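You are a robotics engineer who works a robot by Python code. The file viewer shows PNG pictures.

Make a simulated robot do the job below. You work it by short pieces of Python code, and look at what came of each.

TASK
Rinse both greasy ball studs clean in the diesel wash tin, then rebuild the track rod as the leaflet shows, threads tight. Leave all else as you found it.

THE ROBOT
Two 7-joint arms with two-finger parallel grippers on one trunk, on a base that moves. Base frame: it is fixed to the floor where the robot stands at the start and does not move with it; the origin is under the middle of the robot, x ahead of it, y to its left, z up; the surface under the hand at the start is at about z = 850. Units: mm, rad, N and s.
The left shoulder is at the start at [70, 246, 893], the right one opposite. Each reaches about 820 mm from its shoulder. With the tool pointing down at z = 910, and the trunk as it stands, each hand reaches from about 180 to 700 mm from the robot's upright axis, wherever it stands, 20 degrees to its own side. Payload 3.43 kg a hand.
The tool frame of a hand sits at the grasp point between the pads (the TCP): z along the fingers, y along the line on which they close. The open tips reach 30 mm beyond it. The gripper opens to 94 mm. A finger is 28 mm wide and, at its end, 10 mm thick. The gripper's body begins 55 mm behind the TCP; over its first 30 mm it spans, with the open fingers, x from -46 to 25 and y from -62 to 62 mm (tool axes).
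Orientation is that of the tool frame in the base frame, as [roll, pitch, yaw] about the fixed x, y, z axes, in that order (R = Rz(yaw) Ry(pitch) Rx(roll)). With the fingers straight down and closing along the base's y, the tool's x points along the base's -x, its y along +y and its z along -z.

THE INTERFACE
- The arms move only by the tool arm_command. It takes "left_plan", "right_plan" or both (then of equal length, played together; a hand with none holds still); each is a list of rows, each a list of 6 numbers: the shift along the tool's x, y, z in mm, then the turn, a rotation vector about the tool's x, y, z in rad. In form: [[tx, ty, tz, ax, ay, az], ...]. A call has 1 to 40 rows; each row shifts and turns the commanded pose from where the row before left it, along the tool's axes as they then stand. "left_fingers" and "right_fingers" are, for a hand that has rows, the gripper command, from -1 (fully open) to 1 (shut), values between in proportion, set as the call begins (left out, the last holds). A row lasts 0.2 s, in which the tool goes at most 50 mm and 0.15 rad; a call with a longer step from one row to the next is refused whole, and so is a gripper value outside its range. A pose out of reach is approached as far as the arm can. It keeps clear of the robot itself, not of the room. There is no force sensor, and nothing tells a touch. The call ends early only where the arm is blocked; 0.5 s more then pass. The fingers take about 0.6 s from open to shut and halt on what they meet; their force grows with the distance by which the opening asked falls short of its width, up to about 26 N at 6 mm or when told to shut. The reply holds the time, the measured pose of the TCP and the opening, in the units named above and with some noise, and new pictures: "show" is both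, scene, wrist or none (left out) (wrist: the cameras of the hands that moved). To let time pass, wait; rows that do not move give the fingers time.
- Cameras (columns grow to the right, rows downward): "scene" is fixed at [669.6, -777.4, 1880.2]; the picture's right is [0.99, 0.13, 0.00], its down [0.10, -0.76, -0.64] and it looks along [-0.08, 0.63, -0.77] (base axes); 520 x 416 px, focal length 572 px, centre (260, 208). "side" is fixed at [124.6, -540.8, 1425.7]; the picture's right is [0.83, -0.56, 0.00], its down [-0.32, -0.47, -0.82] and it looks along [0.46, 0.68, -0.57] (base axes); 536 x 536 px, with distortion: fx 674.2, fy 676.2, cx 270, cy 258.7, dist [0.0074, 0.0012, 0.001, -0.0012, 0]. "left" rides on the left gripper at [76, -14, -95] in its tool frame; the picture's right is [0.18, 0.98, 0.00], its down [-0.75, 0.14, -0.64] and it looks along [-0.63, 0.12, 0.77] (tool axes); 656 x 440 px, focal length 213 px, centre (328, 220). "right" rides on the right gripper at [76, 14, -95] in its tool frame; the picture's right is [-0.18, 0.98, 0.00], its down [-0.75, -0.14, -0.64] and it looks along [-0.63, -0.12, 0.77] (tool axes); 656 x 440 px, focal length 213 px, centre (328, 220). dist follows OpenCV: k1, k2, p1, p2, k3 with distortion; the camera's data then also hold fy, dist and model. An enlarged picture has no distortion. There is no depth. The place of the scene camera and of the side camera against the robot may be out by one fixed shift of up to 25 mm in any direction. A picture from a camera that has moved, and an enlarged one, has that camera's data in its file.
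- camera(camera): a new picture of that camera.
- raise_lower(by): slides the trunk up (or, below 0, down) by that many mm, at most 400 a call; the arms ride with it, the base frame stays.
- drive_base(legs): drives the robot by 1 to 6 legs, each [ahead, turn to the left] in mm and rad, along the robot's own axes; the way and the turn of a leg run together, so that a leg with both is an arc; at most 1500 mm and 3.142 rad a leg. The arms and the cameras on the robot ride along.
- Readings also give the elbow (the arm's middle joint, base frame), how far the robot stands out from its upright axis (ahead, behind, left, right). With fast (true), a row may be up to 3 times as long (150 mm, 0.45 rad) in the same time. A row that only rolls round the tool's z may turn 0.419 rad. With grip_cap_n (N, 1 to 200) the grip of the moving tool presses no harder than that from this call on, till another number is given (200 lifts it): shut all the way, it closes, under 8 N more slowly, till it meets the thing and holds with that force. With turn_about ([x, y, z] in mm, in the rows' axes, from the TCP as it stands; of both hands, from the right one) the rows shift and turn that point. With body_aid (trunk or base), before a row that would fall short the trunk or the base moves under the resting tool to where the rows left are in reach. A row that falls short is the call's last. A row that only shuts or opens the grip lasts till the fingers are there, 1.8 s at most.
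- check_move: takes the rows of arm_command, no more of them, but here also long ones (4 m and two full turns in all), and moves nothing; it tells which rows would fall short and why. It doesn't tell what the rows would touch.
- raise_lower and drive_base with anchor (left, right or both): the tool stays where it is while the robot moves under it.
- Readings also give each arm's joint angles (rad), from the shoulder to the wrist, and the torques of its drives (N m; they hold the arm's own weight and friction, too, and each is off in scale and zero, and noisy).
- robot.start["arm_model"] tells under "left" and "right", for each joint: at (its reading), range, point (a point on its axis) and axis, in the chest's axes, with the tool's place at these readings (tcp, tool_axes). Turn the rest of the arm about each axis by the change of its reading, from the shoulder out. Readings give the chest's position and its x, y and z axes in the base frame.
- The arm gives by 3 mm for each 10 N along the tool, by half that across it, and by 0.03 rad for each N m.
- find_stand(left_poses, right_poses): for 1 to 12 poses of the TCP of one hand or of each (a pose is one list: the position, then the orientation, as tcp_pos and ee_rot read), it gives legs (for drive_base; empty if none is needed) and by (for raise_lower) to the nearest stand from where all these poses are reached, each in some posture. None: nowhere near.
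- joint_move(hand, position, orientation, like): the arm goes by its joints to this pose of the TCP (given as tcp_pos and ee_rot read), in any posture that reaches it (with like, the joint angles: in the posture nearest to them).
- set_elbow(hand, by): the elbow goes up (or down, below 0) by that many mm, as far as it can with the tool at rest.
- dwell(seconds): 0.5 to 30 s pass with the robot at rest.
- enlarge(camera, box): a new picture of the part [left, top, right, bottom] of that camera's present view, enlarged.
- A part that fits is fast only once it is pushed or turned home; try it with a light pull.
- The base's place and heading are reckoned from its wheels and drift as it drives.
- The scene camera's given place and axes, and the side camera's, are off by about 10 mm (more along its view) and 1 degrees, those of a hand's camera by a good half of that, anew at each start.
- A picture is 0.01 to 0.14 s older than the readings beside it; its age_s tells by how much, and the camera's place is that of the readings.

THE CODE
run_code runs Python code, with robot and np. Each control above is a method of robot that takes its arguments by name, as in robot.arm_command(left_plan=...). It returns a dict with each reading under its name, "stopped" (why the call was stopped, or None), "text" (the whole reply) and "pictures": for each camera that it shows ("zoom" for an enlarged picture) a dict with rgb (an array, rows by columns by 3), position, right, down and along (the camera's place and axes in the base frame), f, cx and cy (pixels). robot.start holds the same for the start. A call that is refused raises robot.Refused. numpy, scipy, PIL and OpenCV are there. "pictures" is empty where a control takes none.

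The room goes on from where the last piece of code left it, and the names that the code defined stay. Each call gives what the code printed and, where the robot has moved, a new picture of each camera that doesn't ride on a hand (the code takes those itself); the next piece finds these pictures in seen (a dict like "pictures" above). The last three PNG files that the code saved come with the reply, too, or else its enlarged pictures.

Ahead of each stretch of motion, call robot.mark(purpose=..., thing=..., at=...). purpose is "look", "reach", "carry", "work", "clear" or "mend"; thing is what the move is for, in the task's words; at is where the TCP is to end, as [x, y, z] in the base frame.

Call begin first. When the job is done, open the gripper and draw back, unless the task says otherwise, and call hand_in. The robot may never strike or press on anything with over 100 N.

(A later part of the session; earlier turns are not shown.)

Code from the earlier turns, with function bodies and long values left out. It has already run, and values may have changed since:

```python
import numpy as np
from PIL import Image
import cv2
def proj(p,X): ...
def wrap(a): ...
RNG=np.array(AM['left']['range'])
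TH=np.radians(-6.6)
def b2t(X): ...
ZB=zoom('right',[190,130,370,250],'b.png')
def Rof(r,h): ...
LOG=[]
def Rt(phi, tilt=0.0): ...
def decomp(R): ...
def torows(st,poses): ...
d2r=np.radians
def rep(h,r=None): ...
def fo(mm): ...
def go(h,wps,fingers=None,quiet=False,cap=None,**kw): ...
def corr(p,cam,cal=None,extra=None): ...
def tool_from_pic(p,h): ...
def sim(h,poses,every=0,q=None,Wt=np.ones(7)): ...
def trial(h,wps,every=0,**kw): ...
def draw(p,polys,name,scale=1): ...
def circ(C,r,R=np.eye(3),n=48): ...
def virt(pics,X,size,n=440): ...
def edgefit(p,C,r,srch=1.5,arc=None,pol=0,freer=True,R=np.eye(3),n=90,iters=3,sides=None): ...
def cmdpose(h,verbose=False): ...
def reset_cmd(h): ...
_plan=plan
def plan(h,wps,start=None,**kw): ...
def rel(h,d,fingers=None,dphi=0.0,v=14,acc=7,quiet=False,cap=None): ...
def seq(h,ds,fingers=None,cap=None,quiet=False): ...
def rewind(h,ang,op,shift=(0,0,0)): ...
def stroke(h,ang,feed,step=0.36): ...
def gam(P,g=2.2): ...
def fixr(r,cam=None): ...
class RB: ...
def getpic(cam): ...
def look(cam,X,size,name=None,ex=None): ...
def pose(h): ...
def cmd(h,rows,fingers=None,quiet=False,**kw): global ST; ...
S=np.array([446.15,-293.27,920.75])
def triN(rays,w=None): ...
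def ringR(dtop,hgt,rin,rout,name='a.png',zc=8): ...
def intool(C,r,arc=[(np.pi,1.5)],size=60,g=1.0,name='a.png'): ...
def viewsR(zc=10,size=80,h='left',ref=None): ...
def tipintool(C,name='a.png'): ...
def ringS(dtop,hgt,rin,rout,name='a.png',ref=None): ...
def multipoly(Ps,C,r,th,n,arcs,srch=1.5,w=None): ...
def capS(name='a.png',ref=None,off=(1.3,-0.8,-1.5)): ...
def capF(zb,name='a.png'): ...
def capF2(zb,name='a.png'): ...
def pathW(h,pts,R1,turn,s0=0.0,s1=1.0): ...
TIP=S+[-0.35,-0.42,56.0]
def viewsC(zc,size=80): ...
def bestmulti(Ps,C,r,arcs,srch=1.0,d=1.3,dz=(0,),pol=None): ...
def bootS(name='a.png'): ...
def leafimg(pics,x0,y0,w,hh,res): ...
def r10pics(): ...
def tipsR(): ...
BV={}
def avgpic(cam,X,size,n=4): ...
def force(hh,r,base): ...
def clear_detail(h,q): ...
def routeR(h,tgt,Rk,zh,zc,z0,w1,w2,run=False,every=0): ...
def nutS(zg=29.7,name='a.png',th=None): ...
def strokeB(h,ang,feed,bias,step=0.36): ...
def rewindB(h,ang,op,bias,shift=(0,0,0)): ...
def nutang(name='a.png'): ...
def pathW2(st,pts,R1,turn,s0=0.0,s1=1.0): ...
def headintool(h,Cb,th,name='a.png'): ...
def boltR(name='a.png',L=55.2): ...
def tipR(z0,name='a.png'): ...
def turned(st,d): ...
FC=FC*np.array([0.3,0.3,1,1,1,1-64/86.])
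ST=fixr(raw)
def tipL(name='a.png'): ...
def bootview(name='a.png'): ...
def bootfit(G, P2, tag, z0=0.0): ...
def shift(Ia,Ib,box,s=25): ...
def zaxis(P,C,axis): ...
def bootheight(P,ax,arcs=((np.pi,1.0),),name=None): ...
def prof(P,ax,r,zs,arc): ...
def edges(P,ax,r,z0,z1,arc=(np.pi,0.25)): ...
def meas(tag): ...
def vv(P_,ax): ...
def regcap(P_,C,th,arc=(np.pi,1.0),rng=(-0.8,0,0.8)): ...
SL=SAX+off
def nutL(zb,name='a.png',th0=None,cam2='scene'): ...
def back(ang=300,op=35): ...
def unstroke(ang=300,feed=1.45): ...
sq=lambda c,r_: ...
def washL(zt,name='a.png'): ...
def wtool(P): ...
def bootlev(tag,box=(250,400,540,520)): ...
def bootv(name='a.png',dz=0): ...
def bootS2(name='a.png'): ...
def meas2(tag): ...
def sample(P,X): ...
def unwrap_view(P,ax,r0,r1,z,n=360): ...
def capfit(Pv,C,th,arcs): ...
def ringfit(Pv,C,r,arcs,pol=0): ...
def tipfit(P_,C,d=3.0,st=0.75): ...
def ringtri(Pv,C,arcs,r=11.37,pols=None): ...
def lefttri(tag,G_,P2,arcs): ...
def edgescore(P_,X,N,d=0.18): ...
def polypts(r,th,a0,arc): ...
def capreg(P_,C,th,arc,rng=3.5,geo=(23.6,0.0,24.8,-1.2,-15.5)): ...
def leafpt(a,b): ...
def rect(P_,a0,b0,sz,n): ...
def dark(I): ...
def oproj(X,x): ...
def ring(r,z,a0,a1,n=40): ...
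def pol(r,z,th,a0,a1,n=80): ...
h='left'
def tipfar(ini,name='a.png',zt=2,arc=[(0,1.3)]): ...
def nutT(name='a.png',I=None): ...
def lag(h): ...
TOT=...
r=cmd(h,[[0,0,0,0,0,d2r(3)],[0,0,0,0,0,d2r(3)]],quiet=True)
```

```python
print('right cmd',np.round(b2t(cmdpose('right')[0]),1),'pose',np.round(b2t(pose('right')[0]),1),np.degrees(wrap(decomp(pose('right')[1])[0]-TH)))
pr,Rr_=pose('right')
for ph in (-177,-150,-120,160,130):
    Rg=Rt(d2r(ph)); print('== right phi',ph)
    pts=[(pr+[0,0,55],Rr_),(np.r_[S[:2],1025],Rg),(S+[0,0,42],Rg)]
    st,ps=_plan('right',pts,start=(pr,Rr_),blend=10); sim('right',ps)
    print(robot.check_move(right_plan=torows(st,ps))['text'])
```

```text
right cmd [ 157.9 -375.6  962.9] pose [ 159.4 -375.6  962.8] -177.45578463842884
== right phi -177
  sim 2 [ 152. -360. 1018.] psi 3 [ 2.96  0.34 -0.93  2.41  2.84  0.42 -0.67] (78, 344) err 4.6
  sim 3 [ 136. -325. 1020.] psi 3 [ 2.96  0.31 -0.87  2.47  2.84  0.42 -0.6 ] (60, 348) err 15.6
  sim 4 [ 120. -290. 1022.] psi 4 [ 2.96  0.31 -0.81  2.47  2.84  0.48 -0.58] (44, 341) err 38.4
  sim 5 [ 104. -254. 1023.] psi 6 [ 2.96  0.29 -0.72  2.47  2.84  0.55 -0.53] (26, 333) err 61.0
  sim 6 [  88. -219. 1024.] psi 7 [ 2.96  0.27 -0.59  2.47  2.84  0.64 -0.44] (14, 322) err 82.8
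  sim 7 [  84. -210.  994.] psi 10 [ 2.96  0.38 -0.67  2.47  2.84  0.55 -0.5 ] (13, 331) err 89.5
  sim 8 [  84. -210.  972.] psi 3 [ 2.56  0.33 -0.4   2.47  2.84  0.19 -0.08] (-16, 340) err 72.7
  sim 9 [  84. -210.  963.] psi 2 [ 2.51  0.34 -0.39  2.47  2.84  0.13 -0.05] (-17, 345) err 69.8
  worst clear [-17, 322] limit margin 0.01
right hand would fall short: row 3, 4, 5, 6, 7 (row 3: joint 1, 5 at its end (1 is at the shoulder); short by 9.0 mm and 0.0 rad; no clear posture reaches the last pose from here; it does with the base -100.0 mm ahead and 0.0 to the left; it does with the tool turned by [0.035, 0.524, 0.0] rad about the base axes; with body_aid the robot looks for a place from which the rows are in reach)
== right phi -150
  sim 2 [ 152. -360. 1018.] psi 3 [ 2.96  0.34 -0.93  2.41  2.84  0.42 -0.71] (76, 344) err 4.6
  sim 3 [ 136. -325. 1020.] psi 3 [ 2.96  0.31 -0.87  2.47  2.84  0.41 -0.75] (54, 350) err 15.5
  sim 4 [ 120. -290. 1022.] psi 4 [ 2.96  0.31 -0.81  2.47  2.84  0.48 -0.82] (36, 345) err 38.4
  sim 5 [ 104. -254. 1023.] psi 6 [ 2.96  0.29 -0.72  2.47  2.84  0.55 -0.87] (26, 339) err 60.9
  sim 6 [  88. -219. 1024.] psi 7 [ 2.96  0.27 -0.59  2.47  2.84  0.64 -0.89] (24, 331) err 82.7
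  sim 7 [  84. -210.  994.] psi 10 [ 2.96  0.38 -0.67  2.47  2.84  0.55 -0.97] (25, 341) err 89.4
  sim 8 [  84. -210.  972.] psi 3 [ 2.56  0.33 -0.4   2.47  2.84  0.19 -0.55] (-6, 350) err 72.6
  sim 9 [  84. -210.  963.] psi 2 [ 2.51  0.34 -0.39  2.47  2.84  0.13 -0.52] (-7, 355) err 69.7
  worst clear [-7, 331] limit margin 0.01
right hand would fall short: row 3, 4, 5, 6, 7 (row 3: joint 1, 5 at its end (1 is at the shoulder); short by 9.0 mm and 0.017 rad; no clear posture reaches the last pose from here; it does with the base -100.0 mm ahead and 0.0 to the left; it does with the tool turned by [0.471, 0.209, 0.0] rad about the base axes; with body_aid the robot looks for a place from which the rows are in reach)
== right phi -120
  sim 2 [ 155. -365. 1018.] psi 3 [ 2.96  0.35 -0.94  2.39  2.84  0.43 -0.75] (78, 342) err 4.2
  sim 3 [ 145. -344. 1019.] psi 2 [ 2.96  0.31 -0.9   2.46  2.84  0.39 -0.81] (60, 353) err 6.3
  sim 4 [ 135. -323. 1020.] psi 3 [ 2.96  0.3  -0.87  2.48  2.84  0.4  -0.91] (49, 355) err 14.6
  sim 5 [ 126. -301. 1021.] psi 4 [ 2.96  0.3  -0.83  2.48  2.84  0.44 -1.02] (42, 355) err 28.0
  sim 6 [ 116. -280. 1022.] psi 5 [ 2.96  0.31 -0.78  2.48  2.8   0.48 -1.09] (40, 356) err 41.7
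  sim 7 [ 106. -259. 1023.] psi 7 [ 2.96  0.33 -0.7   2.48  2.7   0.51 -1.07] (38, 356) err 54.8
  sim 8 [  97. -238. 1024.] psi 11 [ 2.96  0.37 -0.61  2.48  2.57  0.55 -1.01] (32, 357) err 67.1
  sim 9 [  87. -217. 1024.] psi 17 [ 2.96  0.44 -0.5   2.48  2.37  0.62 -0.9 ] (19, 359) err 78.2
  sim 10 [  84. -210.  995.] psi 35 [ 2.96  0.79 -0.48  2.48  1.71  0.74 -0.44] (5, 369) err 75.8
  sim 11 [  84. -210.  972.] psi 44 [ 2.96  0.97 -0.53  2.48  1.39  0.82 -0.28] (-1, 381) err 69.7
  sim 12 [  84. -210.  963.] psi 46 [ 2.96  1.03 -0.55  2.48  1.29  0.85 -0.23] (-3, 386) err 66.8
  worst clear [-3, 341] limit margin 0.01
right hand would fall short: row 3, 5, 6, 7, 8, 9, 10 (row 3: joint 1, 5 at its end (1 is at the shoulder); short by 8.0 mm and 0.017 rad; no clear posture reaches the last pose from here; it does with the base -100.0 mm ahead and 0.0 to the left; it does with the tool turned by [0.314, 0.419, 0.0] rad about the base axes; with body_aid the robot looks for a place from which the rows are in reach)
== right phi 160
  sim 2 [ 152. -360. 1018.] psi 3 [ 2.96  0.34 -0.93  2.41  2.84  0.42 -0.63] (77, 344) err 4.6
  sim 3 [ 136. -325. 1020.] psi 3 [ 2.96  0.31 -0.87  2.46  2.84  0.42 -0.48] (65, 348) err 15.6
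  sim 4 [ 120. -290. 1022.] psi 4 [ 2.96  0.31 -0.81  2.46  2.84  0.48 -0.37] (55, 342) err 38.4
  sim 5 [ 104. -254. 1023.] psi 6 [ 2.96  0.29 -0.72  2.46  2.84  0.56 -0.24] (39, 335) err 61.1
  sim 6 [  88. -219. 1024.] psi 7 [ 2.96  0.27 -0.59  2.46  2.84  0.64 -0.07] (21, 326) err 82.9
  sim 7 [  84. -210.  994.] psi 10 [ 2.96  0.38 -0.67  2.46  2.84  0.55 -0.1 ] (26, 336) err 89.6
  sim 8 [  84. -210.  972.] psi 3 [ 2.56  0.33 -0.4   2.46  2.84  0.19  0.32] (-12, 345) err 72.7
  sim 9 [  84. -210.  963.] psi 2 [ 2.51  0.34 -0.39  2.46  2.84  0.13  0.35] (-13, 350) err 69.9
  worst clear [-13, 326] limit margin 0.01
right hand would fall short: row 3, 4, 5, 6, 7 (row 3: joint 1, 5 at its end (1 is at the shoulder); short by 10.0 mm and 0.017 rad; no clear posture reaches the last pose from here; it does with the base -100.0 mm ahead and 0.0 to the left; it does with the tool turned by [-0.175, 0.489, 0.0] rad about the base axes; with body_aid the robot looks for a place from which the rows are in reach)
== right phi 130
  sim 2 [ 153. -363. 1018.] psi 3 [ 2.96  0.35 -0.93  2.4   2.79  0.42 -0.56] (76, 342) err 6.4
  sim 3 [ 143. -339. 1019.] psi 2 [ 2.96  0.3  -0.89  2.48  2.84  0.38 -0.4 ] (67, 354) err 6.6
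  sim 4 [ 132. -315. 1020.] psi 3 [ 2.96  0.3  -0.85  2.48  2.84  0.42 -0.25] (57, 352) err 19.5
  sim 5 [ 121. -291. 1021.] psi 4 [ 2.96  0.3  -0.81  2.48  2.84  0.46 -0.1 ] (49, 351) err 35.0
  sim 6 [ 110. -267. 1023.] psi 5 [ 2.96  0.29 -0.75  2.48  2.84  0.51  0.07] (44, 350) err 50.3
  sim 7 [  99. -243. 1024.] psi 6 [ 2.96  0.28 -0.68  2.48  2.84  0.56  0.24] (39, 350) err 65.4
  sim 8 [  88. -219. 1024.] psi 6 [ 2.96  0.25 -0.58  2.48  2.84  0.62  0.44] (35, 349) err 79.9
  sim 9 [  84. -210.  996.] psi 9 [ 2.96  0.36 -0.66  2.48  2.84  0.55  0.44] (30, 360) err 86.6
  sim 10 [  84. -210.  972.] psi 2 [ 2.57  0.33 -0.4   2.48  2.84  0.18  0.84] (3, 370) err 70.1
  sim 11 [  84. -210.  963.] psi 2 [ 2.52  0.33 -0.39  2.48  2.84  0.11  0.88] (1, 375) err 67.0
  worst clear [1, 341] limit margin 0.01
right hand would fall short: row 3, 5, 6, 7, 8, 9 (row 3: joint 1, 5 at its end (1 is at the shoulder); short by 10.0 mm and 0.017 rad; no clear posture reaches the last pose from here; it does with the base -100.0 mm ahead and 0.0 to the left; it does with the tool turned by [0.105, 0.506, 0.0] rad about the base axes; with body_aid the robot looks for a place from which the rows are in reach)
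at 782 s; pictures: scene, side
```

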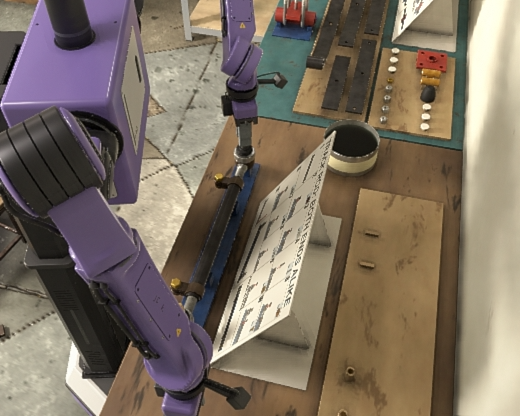

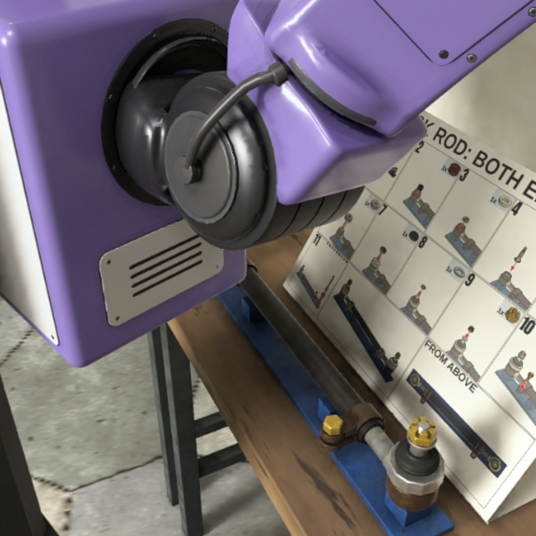

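```python
last=None
for (hh,rows,f,rr) in LOG:
    p_=np.array(rr[hh+'_tcp_pos'])
    if np.linalg.norm(p_[:2]-S[:2])<15:
        key=(hh,round(rr['robot x, y, heading'][2],2))
        if key!=last or (35<p_[2]-S[2]<50 and 36<rr[hh+'_opening']<52): print(rr['t'],key,rr['robot x, y, heading'],np.round(p_-S,1),'phi',round(np.degrees(wrap(decomp(Rof(rr,hh))[0]-TH))),rr[hh+'_opening'],rr[hh+'_joint angles'])
        last=key
pl,Rl=cmdpose('left')
for ph in (-60,-30,0,-90):
    Rg=Rt(d2r(ph)); print('== left phi',ph)
    w=pathW('left',[pl+[0,0,45],np.r_[S[:2],1040],S+[0,0,42]],Rg,-wrap(d2r(-157)-d2r(ph)),s0=0.08,s1=0.8)
    st,ps=plan('left',w,blend=10); sim('left',ps)
    print(robot.check_move(left_plan=torows(st,ps))['text'])
```

```text
356.1 ('left', -0.96) [205.7, -10.1, -0.959] [-4.3  3.1 46.9] phi -60 29.1 [2.477, -0.162, 0.578, 2.171, -0.855, -0.4, 1.389]
418.2 ('left', -0.96) [205.8, -10.1, -0.959] [-1.  -1.4 44.1] phi -12 49.7 [2.395, -0.105, 0.574, 2.077, -0.593, -0.552, 1.99]
419.3 ('left', -0.96) [205.8, -10.1, -0.959] [-2.3  1.8 36.7] phi -12 49.7 [2.384, -0.126, 0.565, 2.077, -0.602, -0.524, 1.993]
479.9 ('left', -0.96) [205.8, -10.1, -0.959] [-1.5 -0.7 41. ] phi -60 38.2 [2.382, -0.11, 0.571, 2.072, -0.607, -0.55, 1.168]
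480.7 ('left', -0.96) [205.8, -10.1, -0.959] [-1.1  0.5 40. ] phi -59 38.3 [2.377, -0.11, 0.567, 2.068, -0.607, -0.546, 1.164]
481.3 ('left', -0.96) [205.8, -10.1, -0.959] [-1.   0.4 39.9] phi -60 38.3 [2.381, -0.108, 0.569, 2.072, -0.604, -0.546, 1.162]
482.2 ('left', -0.96) [205.8, -10.1, -0.959] [-2.2  0.1 42.7] phi -60 38.3 [2.386, -0.098, 0.571, 2.075, -0.6, -0.553, 1.155]
486.9 ('left', -0.96) [205.8, -10.1, -0.959] [-1.9 -0.5 43.3] phi -60 38.2 [2.391, -0.103, 0.572, 2.073, -0.592, -0.555, 1.147]
487.9 ('left', -0.96) [205.8, -10.1, -0.959] [-0.2  1.1 39.9] phi -60 38.2 [2.388, -0.119, 0.565, 2.073, -0.599, -0.536, 1.148]
488.7 ('left', -0.96) [205.8, -10.1, -0.959] [-0.2  0.9 40. ] phi -60 38.2 [2.389, -0.113, 0.569, 2.075, -0.59, -0.545, 1.147]
489.7 ('left', -0.96) [205.8, -10.1, -0.959] [-1.4 -1.  43.7] phi -60 50.2 [2.395, -0.108, 0.572, 2.073, -0.586, -0.552, 1.143]
== left phi -60
  sim 11 [  86. -102. 1040.] psi 85 [ 1.6  -0.36  1.49  1.57 -1.   -1.78  0.83] (79, 433) err 18.4
  sim 12 [  85. -138. 1040.] psi 95 [ 1.46 -0.36  1.54  1.61 -1.08 -1.9   0.99] (92, 435) err 40.3
  sim 13 [  85. -174. 1040.] psi 96 [ 1.44 -0.36  1.54  1.59 -1.1  -1.9   1.06] (86, 435) err 75.1
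  sim 14 [  84. -208. 1033.] psi 96 [ 1.44 -0.36  1.54  1.56 -1.1  -1.9   1.12] (79, 435) err 109.6
  sim 15 [  84. -210.  996.] psi 96 [ 1.44 -0.36  1.54  1.57 -1.1  -1.9   1.16] (82, 435) err 114.6
  sim 16 [  84. -210.  972.] psi 96 [ 1.44 -0.36  1.54  1.57 -1.09 -1.9   1.18] (84, 435) err 122.7
  sim 17 [  84. -210.  963.] psi 96 [ 1.44 -0.36  1.54  1.58 -1.09 -1.9   1.2 ] (86, 435) err 127.1
  worst clear [79, 413] limit margin 0.04
left hand would fall short: row 13, 14, 15, 16, 18 (row 13: joint 2 at its end (1 is at the shoulder); short by 30.0 mm and 0.105 rad; no clear posture reaches the last pose from here; with body_aid the robot looks for a place from which the rows are in reach)
== left phi -30
  sim 15 [  86. -128. 1040.] psi 96 [ 1.45 -0.38  1.56  1.55 -1.05 -1.95  1.33] (92, 436) err 26.5
  sim 16 [  85. -155. 1040.] psi 96 [ 1.45 -0.38  1.56  1.49 -1.03 -1.95  1.33] (79, 433) err 59.5
  sim 17 [  84. -182. 1040.] psi 96 [ 1.45 -0.38  1.56  1.44 -1.03 -1.95  1.33] (66, 419) err 92.8
  sim 18 [  84. -209. 1032.] psi 96 [ 1.45 -0.38  1.56  1.4  -1.03 -1.95  1.33] (54, 405) err 124.7
  sim 19 [  84. -210.  996.] psi 96 [ 1.45 -0.38  1.56  1.39 -1.03 -1.95  1.33] (52, 403) err 132.1
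  sim 20 [  84. -210.  972.] psi 96 [ 1.45 -0.38  1.56  1.39 -1.03 -1.95  1.33] (51, 402) err 140.8
  sim 21 [  84. -210.  963.] psi 96 [ 1.45 -0.38  1.56  1.39 -1.03 -1.95  1.33] (50, 401) err 145.3
  worst clear [50, 401] limit margin 0.02
left hand would fall short: row 16, 17, 18, 19, 20, 21, 22 (row 16: joint 2 at its end (1 is at the shoulder); short by 19.0 mm and 0.087 rad; no clear posture reaches the last pose from here; with body_aid the robot looks for a place from which the rows are in reach)
== left phi 0
  sim 18 [  86. -122. 1040.] psi 93 [ 1.5  -0.38  1.55  1.58 -1.05 -1.87  1.76] (111, 435) err 15.9
  sim 19 [  85. -144. 1040.] psi 94 [ 1.47 -0.38  1.55  1.53 -1.05 -1.87  1.79] (101, 435) err 38.3
  sim 20 [  85. -166. 1040.] psi 94 [ 1.47 -0.38  1.55  1.48 -1.03 -1.87  1.79] (89, 432) err 66.2
  sim 21 [  84. -188. 1040.] psi 94 [ 1.47 -0.38  1.55  1.43 -1.02 -1.87  1.79] (78, 415) err 94.6
  sim 22 [  84. -209. 1032.] psi 94 [ 1.47 -0.38  1.55  1.38 -1.02 -1.87  1.79] (66, 400) err 122.3
  sim 23 [  84. -210.  996.] psi 94 [ 1.47 -0.38  1.55  1.38 -1.02 -1.87  1.79] (64, 398) err 129.6
  sim 24 [  84. -210.  972.] psi 94 [ 1.47 -0.38  1.55  1.37 -1.02 -1.87  1.79] (63, 397) err 138.4
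  sim 25 [  84. -210.  963.] psi 94 [ 1.47 -0.38  1.55  1.37 -1.02 -1.87  1.79] (63, 397) err 142.9
  worst clear [63, 397] limit margin 0.02
left hand would fall short: row 19, 20, 21, 22, 23, 24, 26 (row 19: joint 2 at its end (1 is at the shoulder); short by 23.0 mm and 0.14 rad; no clear posture reaches the last pose from here; with body_aid the robot looks for a place from which the rows are in reach)
== left phi -90
  sim 11 [  85. -135. 1040.] psi 100 [ 1.41 -0.38  1.59  1.58 -1.09 -1.96  0.56] (96, 437) err 26.8
  sim 12 [  85. -174. 1040.] psi 100 [ 1.41 -0.38  1.6   1.59 -1.11 -1.93  0.65] (99, 437) err 60.3
  sim 13 [  84. -209. 1030.] psi 99 [ 1.41 -0.38  1.59  1.57 -1.13 -1.88  0.67] (91, 437) err 91.0
  sim 14 [  84. -210.  994.] psi 99 [ 1.41 -0.38  1.58  1.56 -1.13 -1.88  0.68] (88, 437) err 102.2
  sim 15 [  84. -210.  972.] psi 98 [ 1.41 -0.38  1.56  1.56 -1.14 -1.88  0.69] (85, 438) err 112.1
  sim 16 [  84. -210.  963.] psi 98 [ 1.41 -0.38  1.56  1.56 -1.14 -1.88  0.69] (85, 438) err 117.2
  worst clear [85, 413] limit margin 0.02
left hand would fall short: row 12, 13, 14, 15, 16 (row 12: joint 2 at its end (1 is at the shoulder); short by 27.0 mm and 0.07 rad; no clear posture reaches the last pose from here; with body_aid the robot looks for a place from which the rows are in reach)
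at 782 s; pictures: scene, side
```

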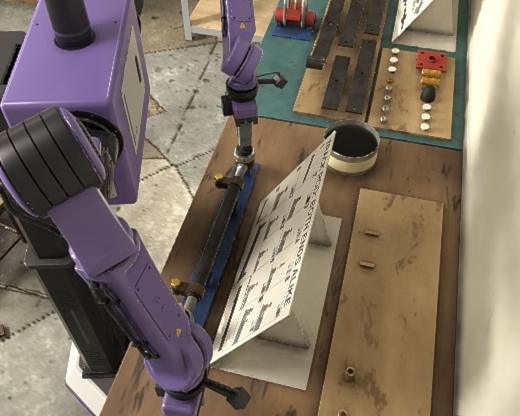

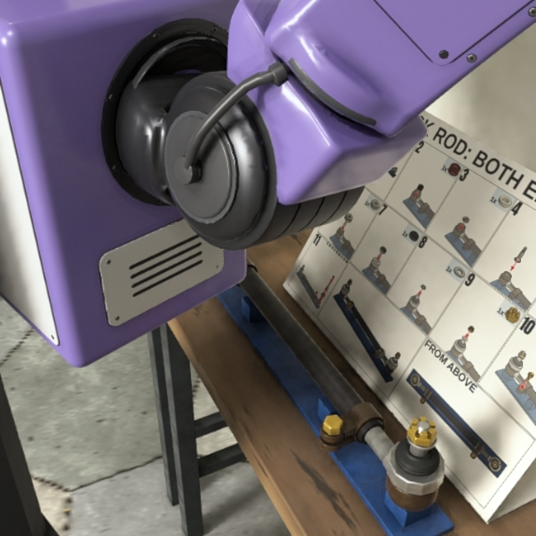

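```python
hd=np.array(ST['chest axes'])[0]; hd=np.r_[hd[:2]/np.linalg.norm(hd[:2]),0]; print('heading table',np.degrees(np.arctan2(hd[1],hd[0])-TH))
ST_keep=ST
for bk in (130,170,210):
    for ph in (-177,-120,-60):
        Rg=Rt(d2r(ph)); print('== back',bk,'phi',ph)
        ST=dict(ST_keep); ST['chest position']=(np.array(ST_keep['chest position'])-bk*hd).tolist()
        p0=pr-bk*hd
        pts=[(p0+[0,0,20],Rr_),(np.r_[S[:2]*0.6+p0[:2]*0.4,1025],None),(np.r_[S[:2],1025],Rg),(S+[0,0,42],Rg)]
        st,ps=_plan('right',pts,start=(p0,Rr_),blend=10); sim('right',ps); ST=ST_keep
        print(len(ps),robot.check_move(right_plan=torows(st,ps))['text'])
ST=ST_keep; print(RNG)
```

```text
heading table 15.419786510769088
== back 130 phi -177
  sim 9 [  84. -210.  963.] psi 3 [ 2.6   0.18 -0.21  2.41  2.84  0.2   0.14] (68, 416) err 0.0
  worst clear [68, 416] limit margin 0.01
10 every row is in reach
== back 130 phi -120
  sim 14 [  84. -210.  963.] psi 8 [ 2.61  0.27 -0.2   2.4   2.43  0.24 -0.5 ] (62, 454) err 0.0
  worst clear [62, 434] limit margin 0.01
15 every row is in reach
== back 130 phi -60
  sim 22 [  84. -210.  963.] psi 14 [ 2.63  0.37 -0.18  2.4   2.1   0.32 -1.3 ] (62, 459) err 0.0
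  worst clear [62, 436] limit margin 0.01
23 every row is in reach
== back 170 phi -177
  sim 9 [  84. -210.  963.] psi 3 [ 2.55  0.19 -0.17  2.27  2.84  0.3   0.11] (68, 416) err 0.0
  worst clear [68, 416] limit margin 0.01
10 every row is in reach
== back 170 phi -120
  sim 14 [  84. -210.  963.] psi 11 [ 2.57  0.31 -0.13  2.27  2.4   0.36 -0.53] (62, 454) err 0.0
  worst clear [62, 445] limit margin 0.01
15 every row is in reach
== back 170 phi -60
  sim 22 [  84. -210.  963.] psi 22 [ 2.59  0.49 -0.08  2.27  2.    0.49 -1.32] (62, 459) err 0.0
  worst clear [62, 450] limit margin 0.01
23 every row is in reach
== back 210 phi -177
  sim 10 [  84. -210.  963.] psi 4 [ 2.49  0.19 -0.13  2.13  2.83  0.4   0.09] (68, 416) err 0.0
  worst clear [68, 416] limit margin 0.01
11 every row is in reach
== back 210 phi -120
  sim 15 [  84. -210.  963.] psi 14 [ 2.5   0.35 -0.07  2.13  2.4   0.47 -0.58] (62, 454) err 0.0
  worst clear [62, 452] limit margin 0.01
16 every row is in reach
== back 210 phi -60
  sim 23 [  84. -210.  963.] psi 25 [ 2.51  0.52  0.    2.13  2.04  0.6  -1.42] (62, 459) err 0.0
  worst clear [62, 459] limit margin 0.01
24 every row is in reach
[[-1.15  2.97]
 [-0.4   2.57]
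 [-2.57  2.57]
 [ 0.03  2.51]
 [-2.86  2.86]
 [-2.86  2.86]
 [-3.    3.  ]]
at 782 s; pictures: scene, side
```

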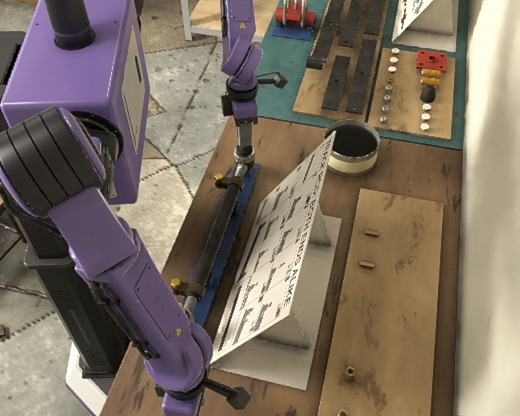

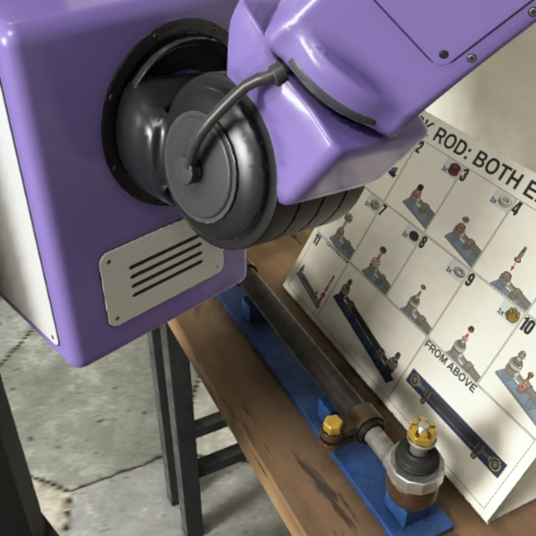

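```python
ims=[]
c0=np.r_[ST['chest position'][:2],0]; lf=np.cross([0,0,1],hd)
def foot(bk,z):
    c=c0-bk*hd+[0,0,z]; cs=[c+a*hd+b*lf for a,b in ((-272,-290),(-272,290),(272,290),(272,-290),(-272,-290))]
    return np.vstack([np.linspace(a,b,20) for a,b in zip(cs,cs[1:])])
for cam in ('right','left','scene'):
    P=corr(getpic(cam),cam); im=np.ascontiguousarray(gam(P,1.2)['rgb']).copy(); im=cv2.resize(im,None,fx=1.5,fy=1.5)
    for bk,col in ((0,(0,255,0)),(170,(255,0,0))):
        X=foot(bk,20); z=(X-P['position'])@P['along']
        for x,zz in zip(X,z):
            if zz>50:
                u,v=proj(P,x)[:2]; cv2.circle(im,(int(u*1.5),int(v*1.5)),1,col,-1)
    Image.fromarray(im).save(cam+'_f.png')
```

```text
at 782 s; pictures: right_f.png, left_f.png, scene_f.png
```

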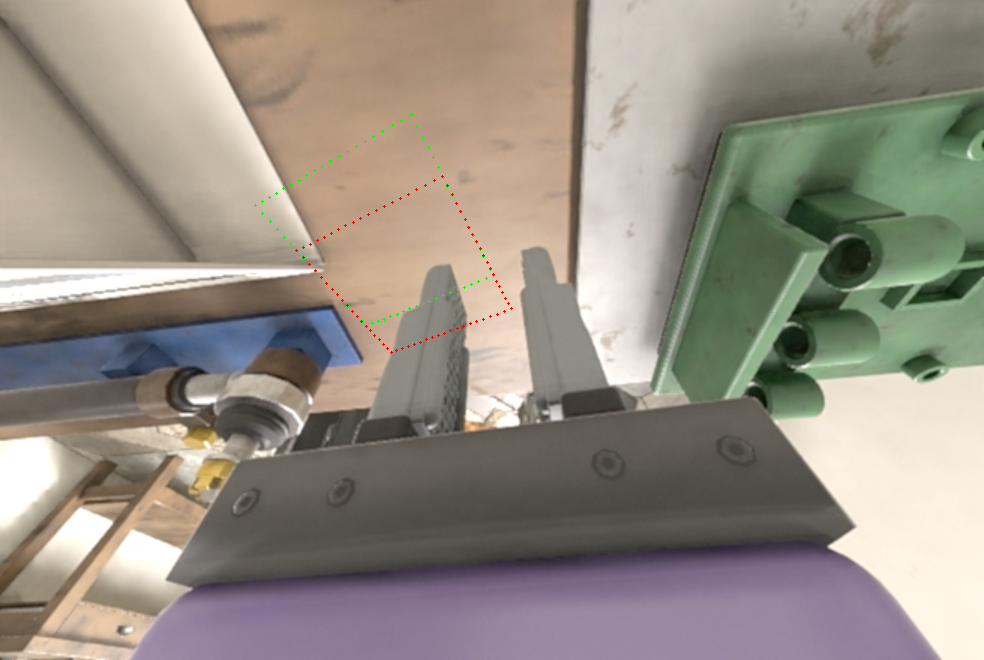

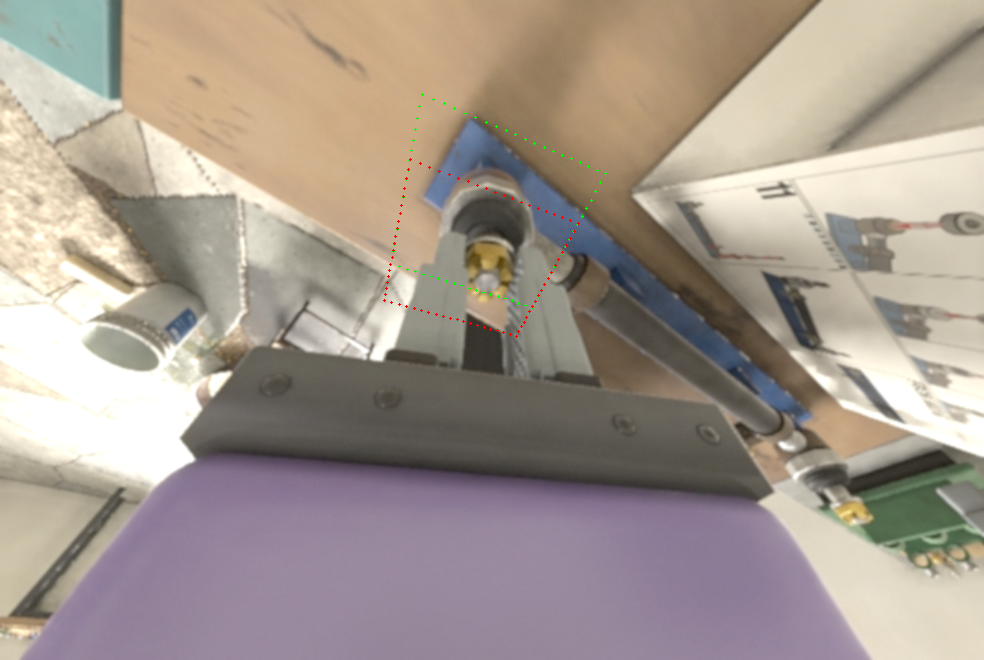

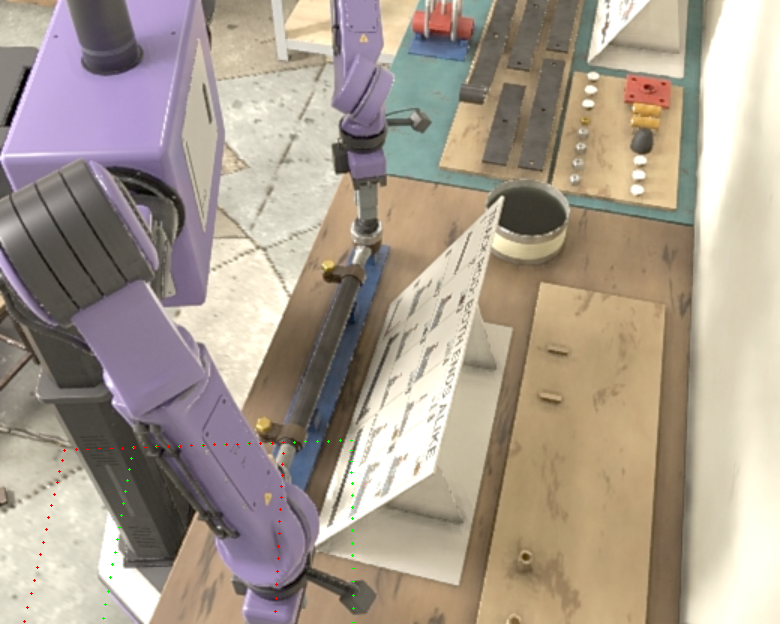

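```python
h='left'
robot.mark(purpose='clear',thing='castle nut, left end',at=[float(x) for x in SL+[0,0,95]])
r=seq(h,[[0,0,0]],fingers=fo(45),quiet=True)
r=rel(h,[0,0,77],v=30,acc=10)
I4=bootlev('left done')
Image.fromarray(I4).save('a.png')
```

```text
t=783.9 left p=[ 507.86  160.93 1071.71] tab=[  92.9  248.5 1071.7] phi=-157.0 tilt=[0.15 0.23] open=44.8 q=[ 2.43  0.67  0.84  2.4  -0.84 -1.23 -1.29] psi=53 clr=(136, 413) chestz=1250.22 tq=[ 9.77 -2.2   5.89 -3.62 -0.02 -0.21 -0.04] stop=None
left done boot shift vs first fit [0.24 0.64] 0.93 cap [0.25 0.04] 0.84
at 784 s; pictures: scene, side, a.png
```

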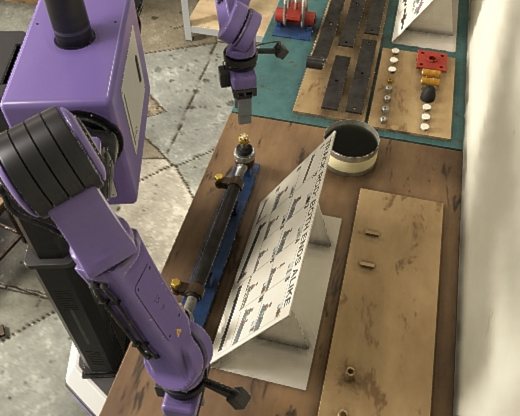

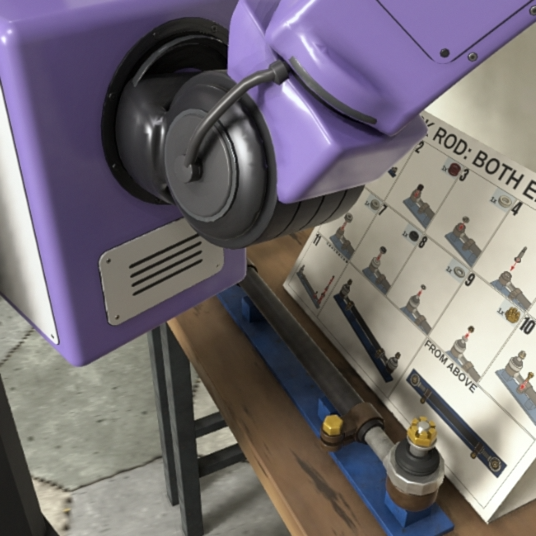

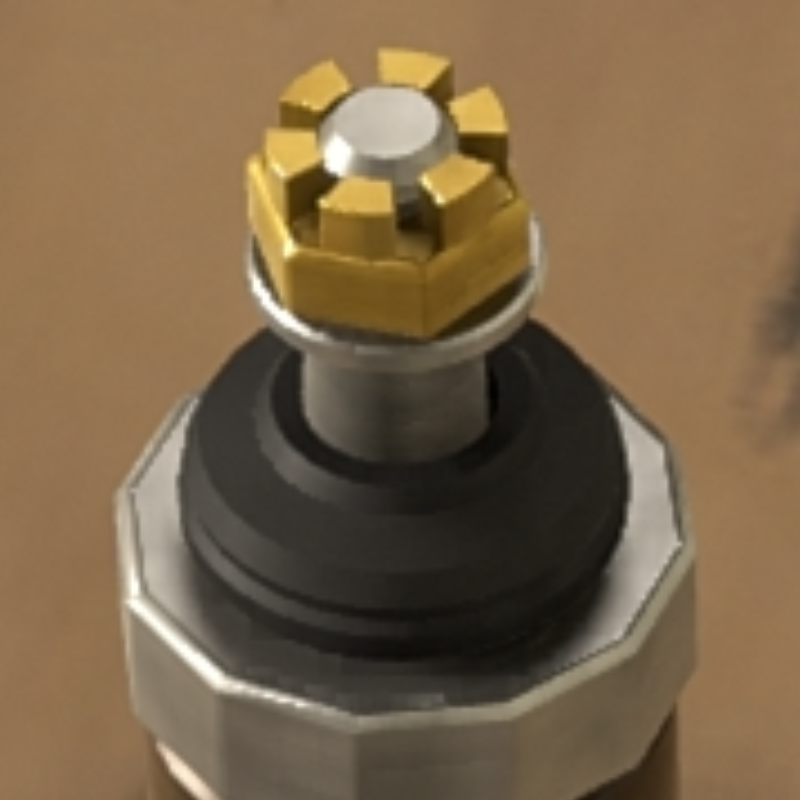

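```python
P=corr(getpic('right'),'right')
def rayz(P,u,v,z):
    d=P['along']+P['right']*(u-P['cx'])/P['f']+P['down']*(v-P['cy'])/P['f']; return P['position']+d*(z-P['position'][2])/d[2]
for nm,(u,v),z in (('table edge',(572,280),850),('green corner',(722,132),860),('green corner2',(655,390),860),('green wall top',(828,250),890),('green wall top2',(735,405),890)):
    print(nm,np.round(b2t(rayz(P,u/1.5,v/1.5,z))))
PS0=look('side',S+[0,0,25],75); RS0=vv(PS0,S)
Image.fromarray(RS0).save('a.png')
print([k for k in BV.keys()])
print('FC',FC)
```

```text
table edge [ 102. -426.  850.]
green corner [ 185. -500.  860.]
green corner2 [ -26. -502.  860.]
green wall top [ 124. -557.  890.]
green wall top2 [ -17. -553.  890.]
[('L', 'scene'), ('L', 'side'), ('R', 'scene'), ('R', 'side')]
FC [-0.04  0.17 -0.18 -0.   -0.   -0.01]
at 784 s; pictures: a.png
```

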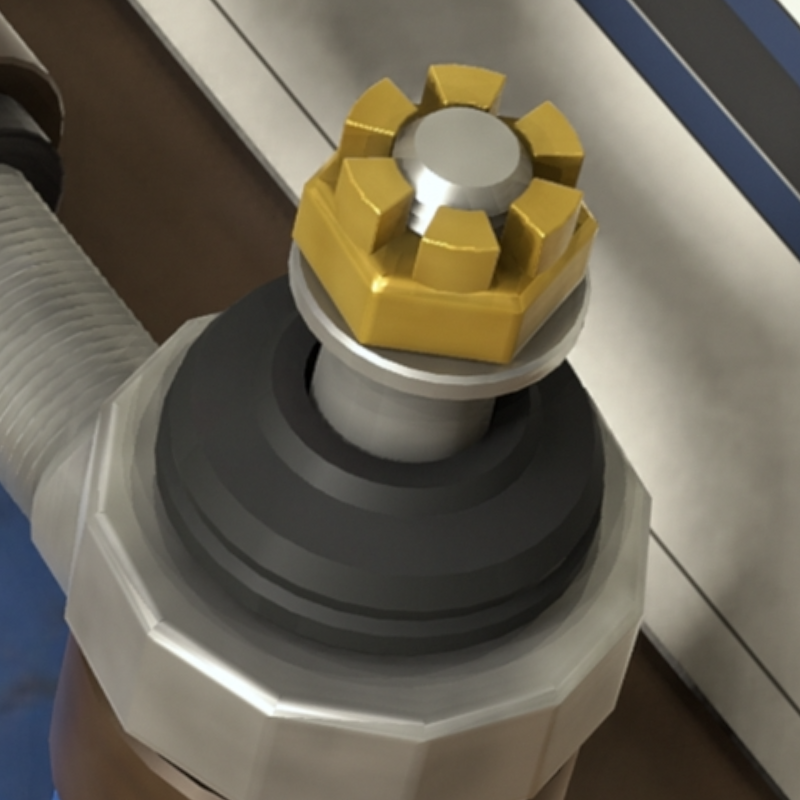

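```python
robot.mark(purpose='mend',thing='boot, right end',at=[float(x) for x in S+[0,0,42]])
r=fixr(robot.drive_base(legs=[[-150,0]])); ST=r; print(r['text'])
for hh in ('left','right'): reset_cmd(hh); rep(hh)
```

```text
t: 785.7
left_tcp_pos: [362.0, 138.4, 1072.5]
left_ee_rot: [3.139, -0.005, 0.295]
left_opening: 44.8
left_joint angles: [2.426, 0.668, 0.836, 2.398, -0.84, -1.23, -1.292]
left_joint torques: [10.47, -1.78, 5.69, -3.43, -0.22, -0.05, 0.08]
left_elbow: [234.3, 410.0, 1422.9]
right_tcp_pos: [360.5, -488.5, 962.4]
right_ee_rot: [3.14, 0.0, -0.064]
right_opening: 27.5
right_joint angles: [2.958, 0.604, -0.958, 2.311, 2.382, 0.326, -0.269]
right_joint torques: [6.09, -10.33, 0.86, -1.92, -0.02, -0.16, -0.12]
right_elbow: [254.7, -442.7, 1467.9]
trunk travel left (down, up): [-830.0, 10.0]
robot x, y, heading: [58.2, -36.1, 0.156]
stands out: [428.0, 272.0, 485.0, 554.0]
chest position: [58.0, -36.8, 1249.5]
chest axes: [[0.987, 0.1607, 0.0017], [-0.1607, 0.987, 0.0001], [-0.0016, -0.0003, 1.0]]
t=785.7 left p=[ 363.16  137.3  1072.31] tab=[ -48.1  208.4 1072.3] phi=-157.0 tilt=[0.15 0.29] open=44.8 q=[ 2.43  0.67  0.84  2.4  -0.84 -1.23 -1.29] psi=53 clr=(248, 555) chestz=1249.32 tq=[10.47 -1.78  5.69 -3.43 -0.22 -0.05  0.08] stop=None
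t=785.7 right p=[ 356.6  -489.57  962.26] tab=[  17.5 -415.   962.3] phi=-177.5 tilt=[0.1 0. ] open=27.5 q=[ 2.96  0.6  -0.96  2.31  2.38  0.33 -0.27] psi=10 clr=(185, 483) chestz=1249.32 tq=[  6.09 -10.33   0.86  -1.92  -0.02  -0.16  -0.12] stop=None
at 786 s; pictures: scene, side
```

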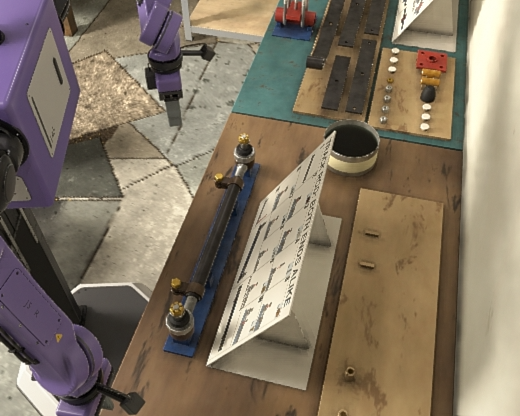

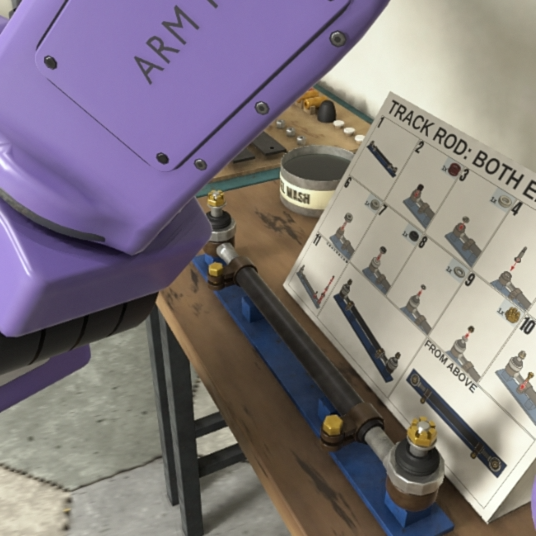

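```python
h='right'
RC0=vv(look('scene',S+[0,0,25],75),S); RS0b=vv(look('side',S+[0,0,25],75),S)
print('side same?',shift(RS0,RS0b,(220,440,540,640),20),'scene vs stored',[type(BV[k]) for k in BV])
Image.fromarray(np.hstack([RC0,I4])).save('a.png')
Rg=Rt(d2r(-136)); p,R=cmdpose(h); hovR=np.r_[TIP[:2],1018]; d=(hovR-p)[:2]
w=pathW(h,[np.r_[p[:2]+0.25*d,1005],np.r_[p[:2]+0.65*d,1030],np.r_[hovR[:2],1030],hovR],Rg,d2r(41),s0=0.0,s1=0.85)
st,ps=plan(h,w,blend=10,v=36,acc=10)
for pp_,RR in ps: print(np.round(pp_-TIP,1),round(np.degrees(wrap(decomp(RR)[0]-TH))))
trial(h,w+[(S+[0,0,42],Rg)],blend=10,v=36,acc=10,every=2)
```

```text
side same? (np.float64(-0.0), np.float64(0.1), 0.98) scene vs stored [<class 'dict'>, <class 'dict'>, <class 'dict'>, <class 'dict'>]
[ -86.9 -191.4  -10. ] -176
[ -81.5 -179.6    0.2] -173
[ -73.  -160.8   16.4] -168
[ -60.3 -132.9   32.7] -161
[ -46.4 -102.3   42.6] -154
[-32.5 -71.5  51.6] -147
[-18.  -39.7  53.2] -142
[ -7.2 -15.8  53.1] -138
[-1.1 -2.3 47.5] -136
[ 0.   0.  41.2] -136
  sim 0 [  19. -411.  967.] psi 10 [ 2.96  0.59 -0.94  2.32  2.39  0.33 -0.29] (180, 481) err 0.0
  sim 2 [  29. -380.  992.] psi 9 [ 2.96  0.46 -0.85  2.39  2.53  0.37 -0.46] (160, 473) err 0.0
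  sim 4 [  47. -322. 1018.] psi 9 [ 2.96  0.33 -0.64  2.45  2.61  0.43 -0.58] (135, 460) err 0.0
  sim 6 [  67. -260. 1030.] psi 9 [ 2.93  0.27 -0.39  2.45  2.61  0.49 -0.58] (123, 448) err 0.0
  sim 8 [  84. -210. 1010.] psi 8 [ 2.78  0.23 -0.2   2.39  2.64  0.43 -0.51] (92, 438) err 0.0
  sim 10 [  84. -210.  969.] psi 6 [ 2.61  0.22 -0.18  2.36  2.66  0.28 -0.44] (72, 438) err 0.0
  sim 11 [  84. -210.  963.] psi 5 [ 2.58  0.22 -0.18  2.35  2.66  0.26 -0.43] (68, 437) err 0.0
  worst clear [68, 437] limit margin 0.01
  12 rows; every row is in reach
at 786 s; pictures: scene, side, a.png
```

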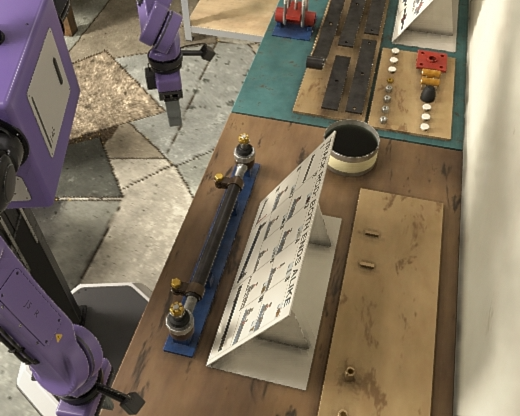

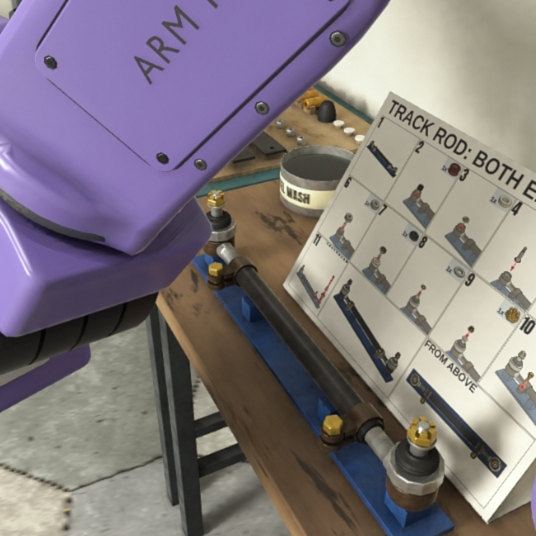

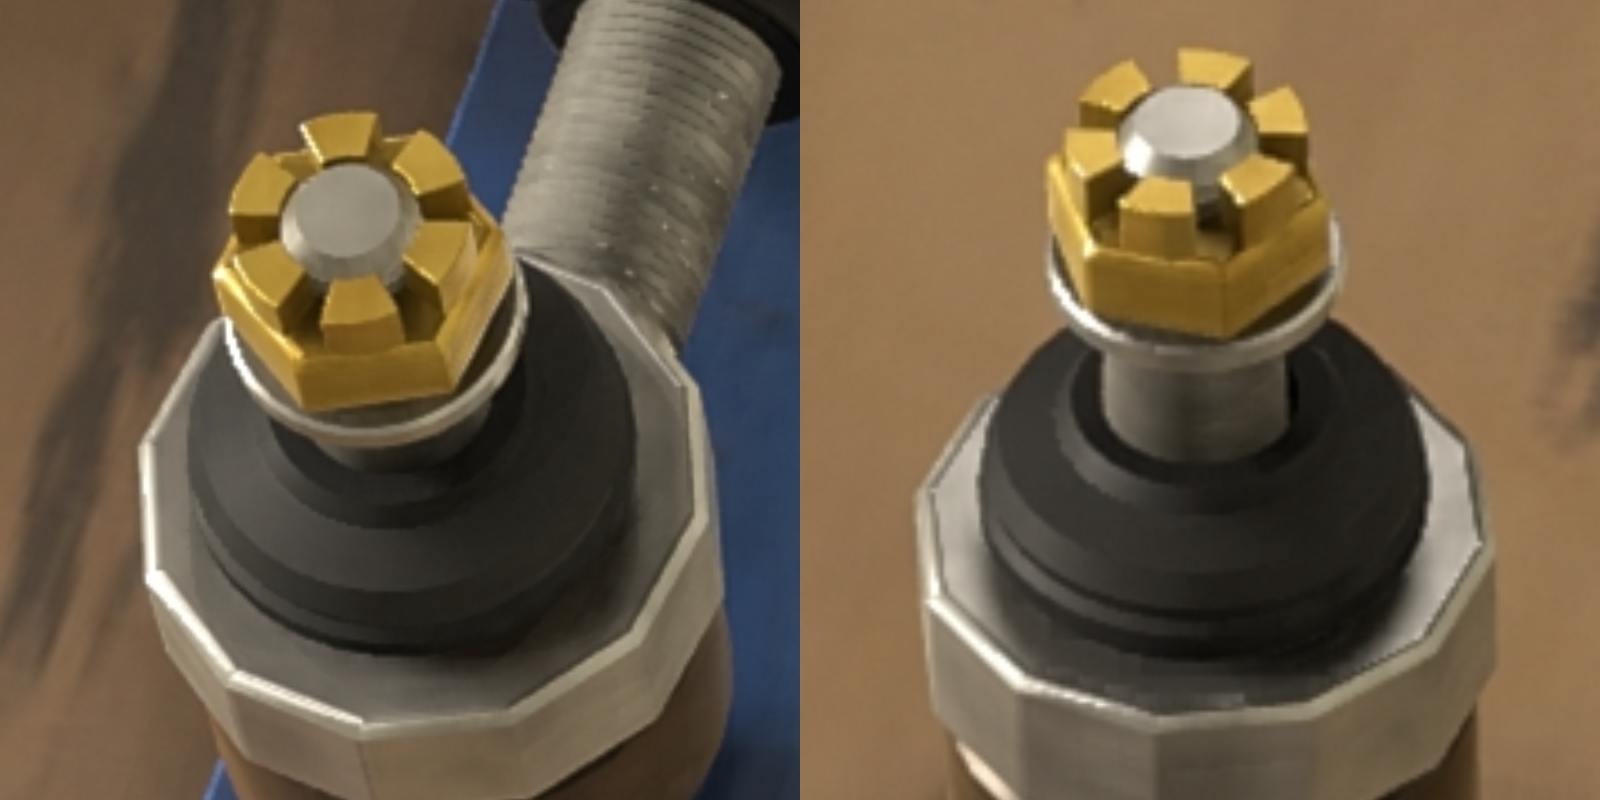

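```python
r=go(h,w,fingers=fo(56),blend=10,v=36,acc=10)
def rightv(name='a.png',zc=35,size=110):
    p,R=pose(h); P=look(h,S+[0,0,zc],size); G=gam(P,1.2); pp,Rr=tool_from_pic(P['raw'],h); dz=pp[2]-p[2]
    c=[edgefit(G,np.r_[pp[:2],TIP[2]+dz+ZB]+[dx,dy,0],4.55,srch=0.6,freer=False) for dx in np.arange(-RR_,RR_+.1,1.0) for dy in np.arange(-RR_,RR_+.1,1.0)]
    t=max(c,key=lambda a:a[2])
    print('stud tip in tool',np.round((t[0]-pp)@Rr,2),round(t[2],2),'pose-S',np.round(p-S,2),'cmd-S',np.round(cmdpose(h)[0]-S,2))
    A=draw(virt([G],S+[0,0,zc],size,660),[(circ(t[0],4.55),(0,255,0))],'tmp.jpg')
    B=virt([gam(look('side',S+[0,0,zc],size),1.1)],S+[0,0,zc],size,660)['rgb']; C=virt([gam(look('scene',S+[0,0,zc],size),1.1)],S+[0,0,zc],size,660)['rgb']
    Image.fromarray(np.hstack([A,B,C])).save(name); return (t[0]-pp)@Rr,G,pp,Rr
ZB=0.0; RR_=8
t,G,pp,Rr=rightv(zc=45,size=120)
```

```text
t=788.1 right p=[ 446.89 -293.09 1017.75] tab=[  84.6 -209.5 1017.8] phi=-136.1 tilt=[-0.03 -0.23] open=56.7 q=[ 2.82  0.29 -0.19  2.4   2.47  0.49 -0.39] psi=12 clr=(96, 438) chestz=1249.52 tq=[ 9.79 -3.13  0.78 -2.86  0.01 -0.06  0.  ] stop=None
stud tip in tool [-0.1   2.55 40.77] 0.89 pose-S [-0.09 -0.25 96.77] cmd-S [ 0.74  0.18 97.  ]
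at 788 s; pictures: scene, side, a.png
```

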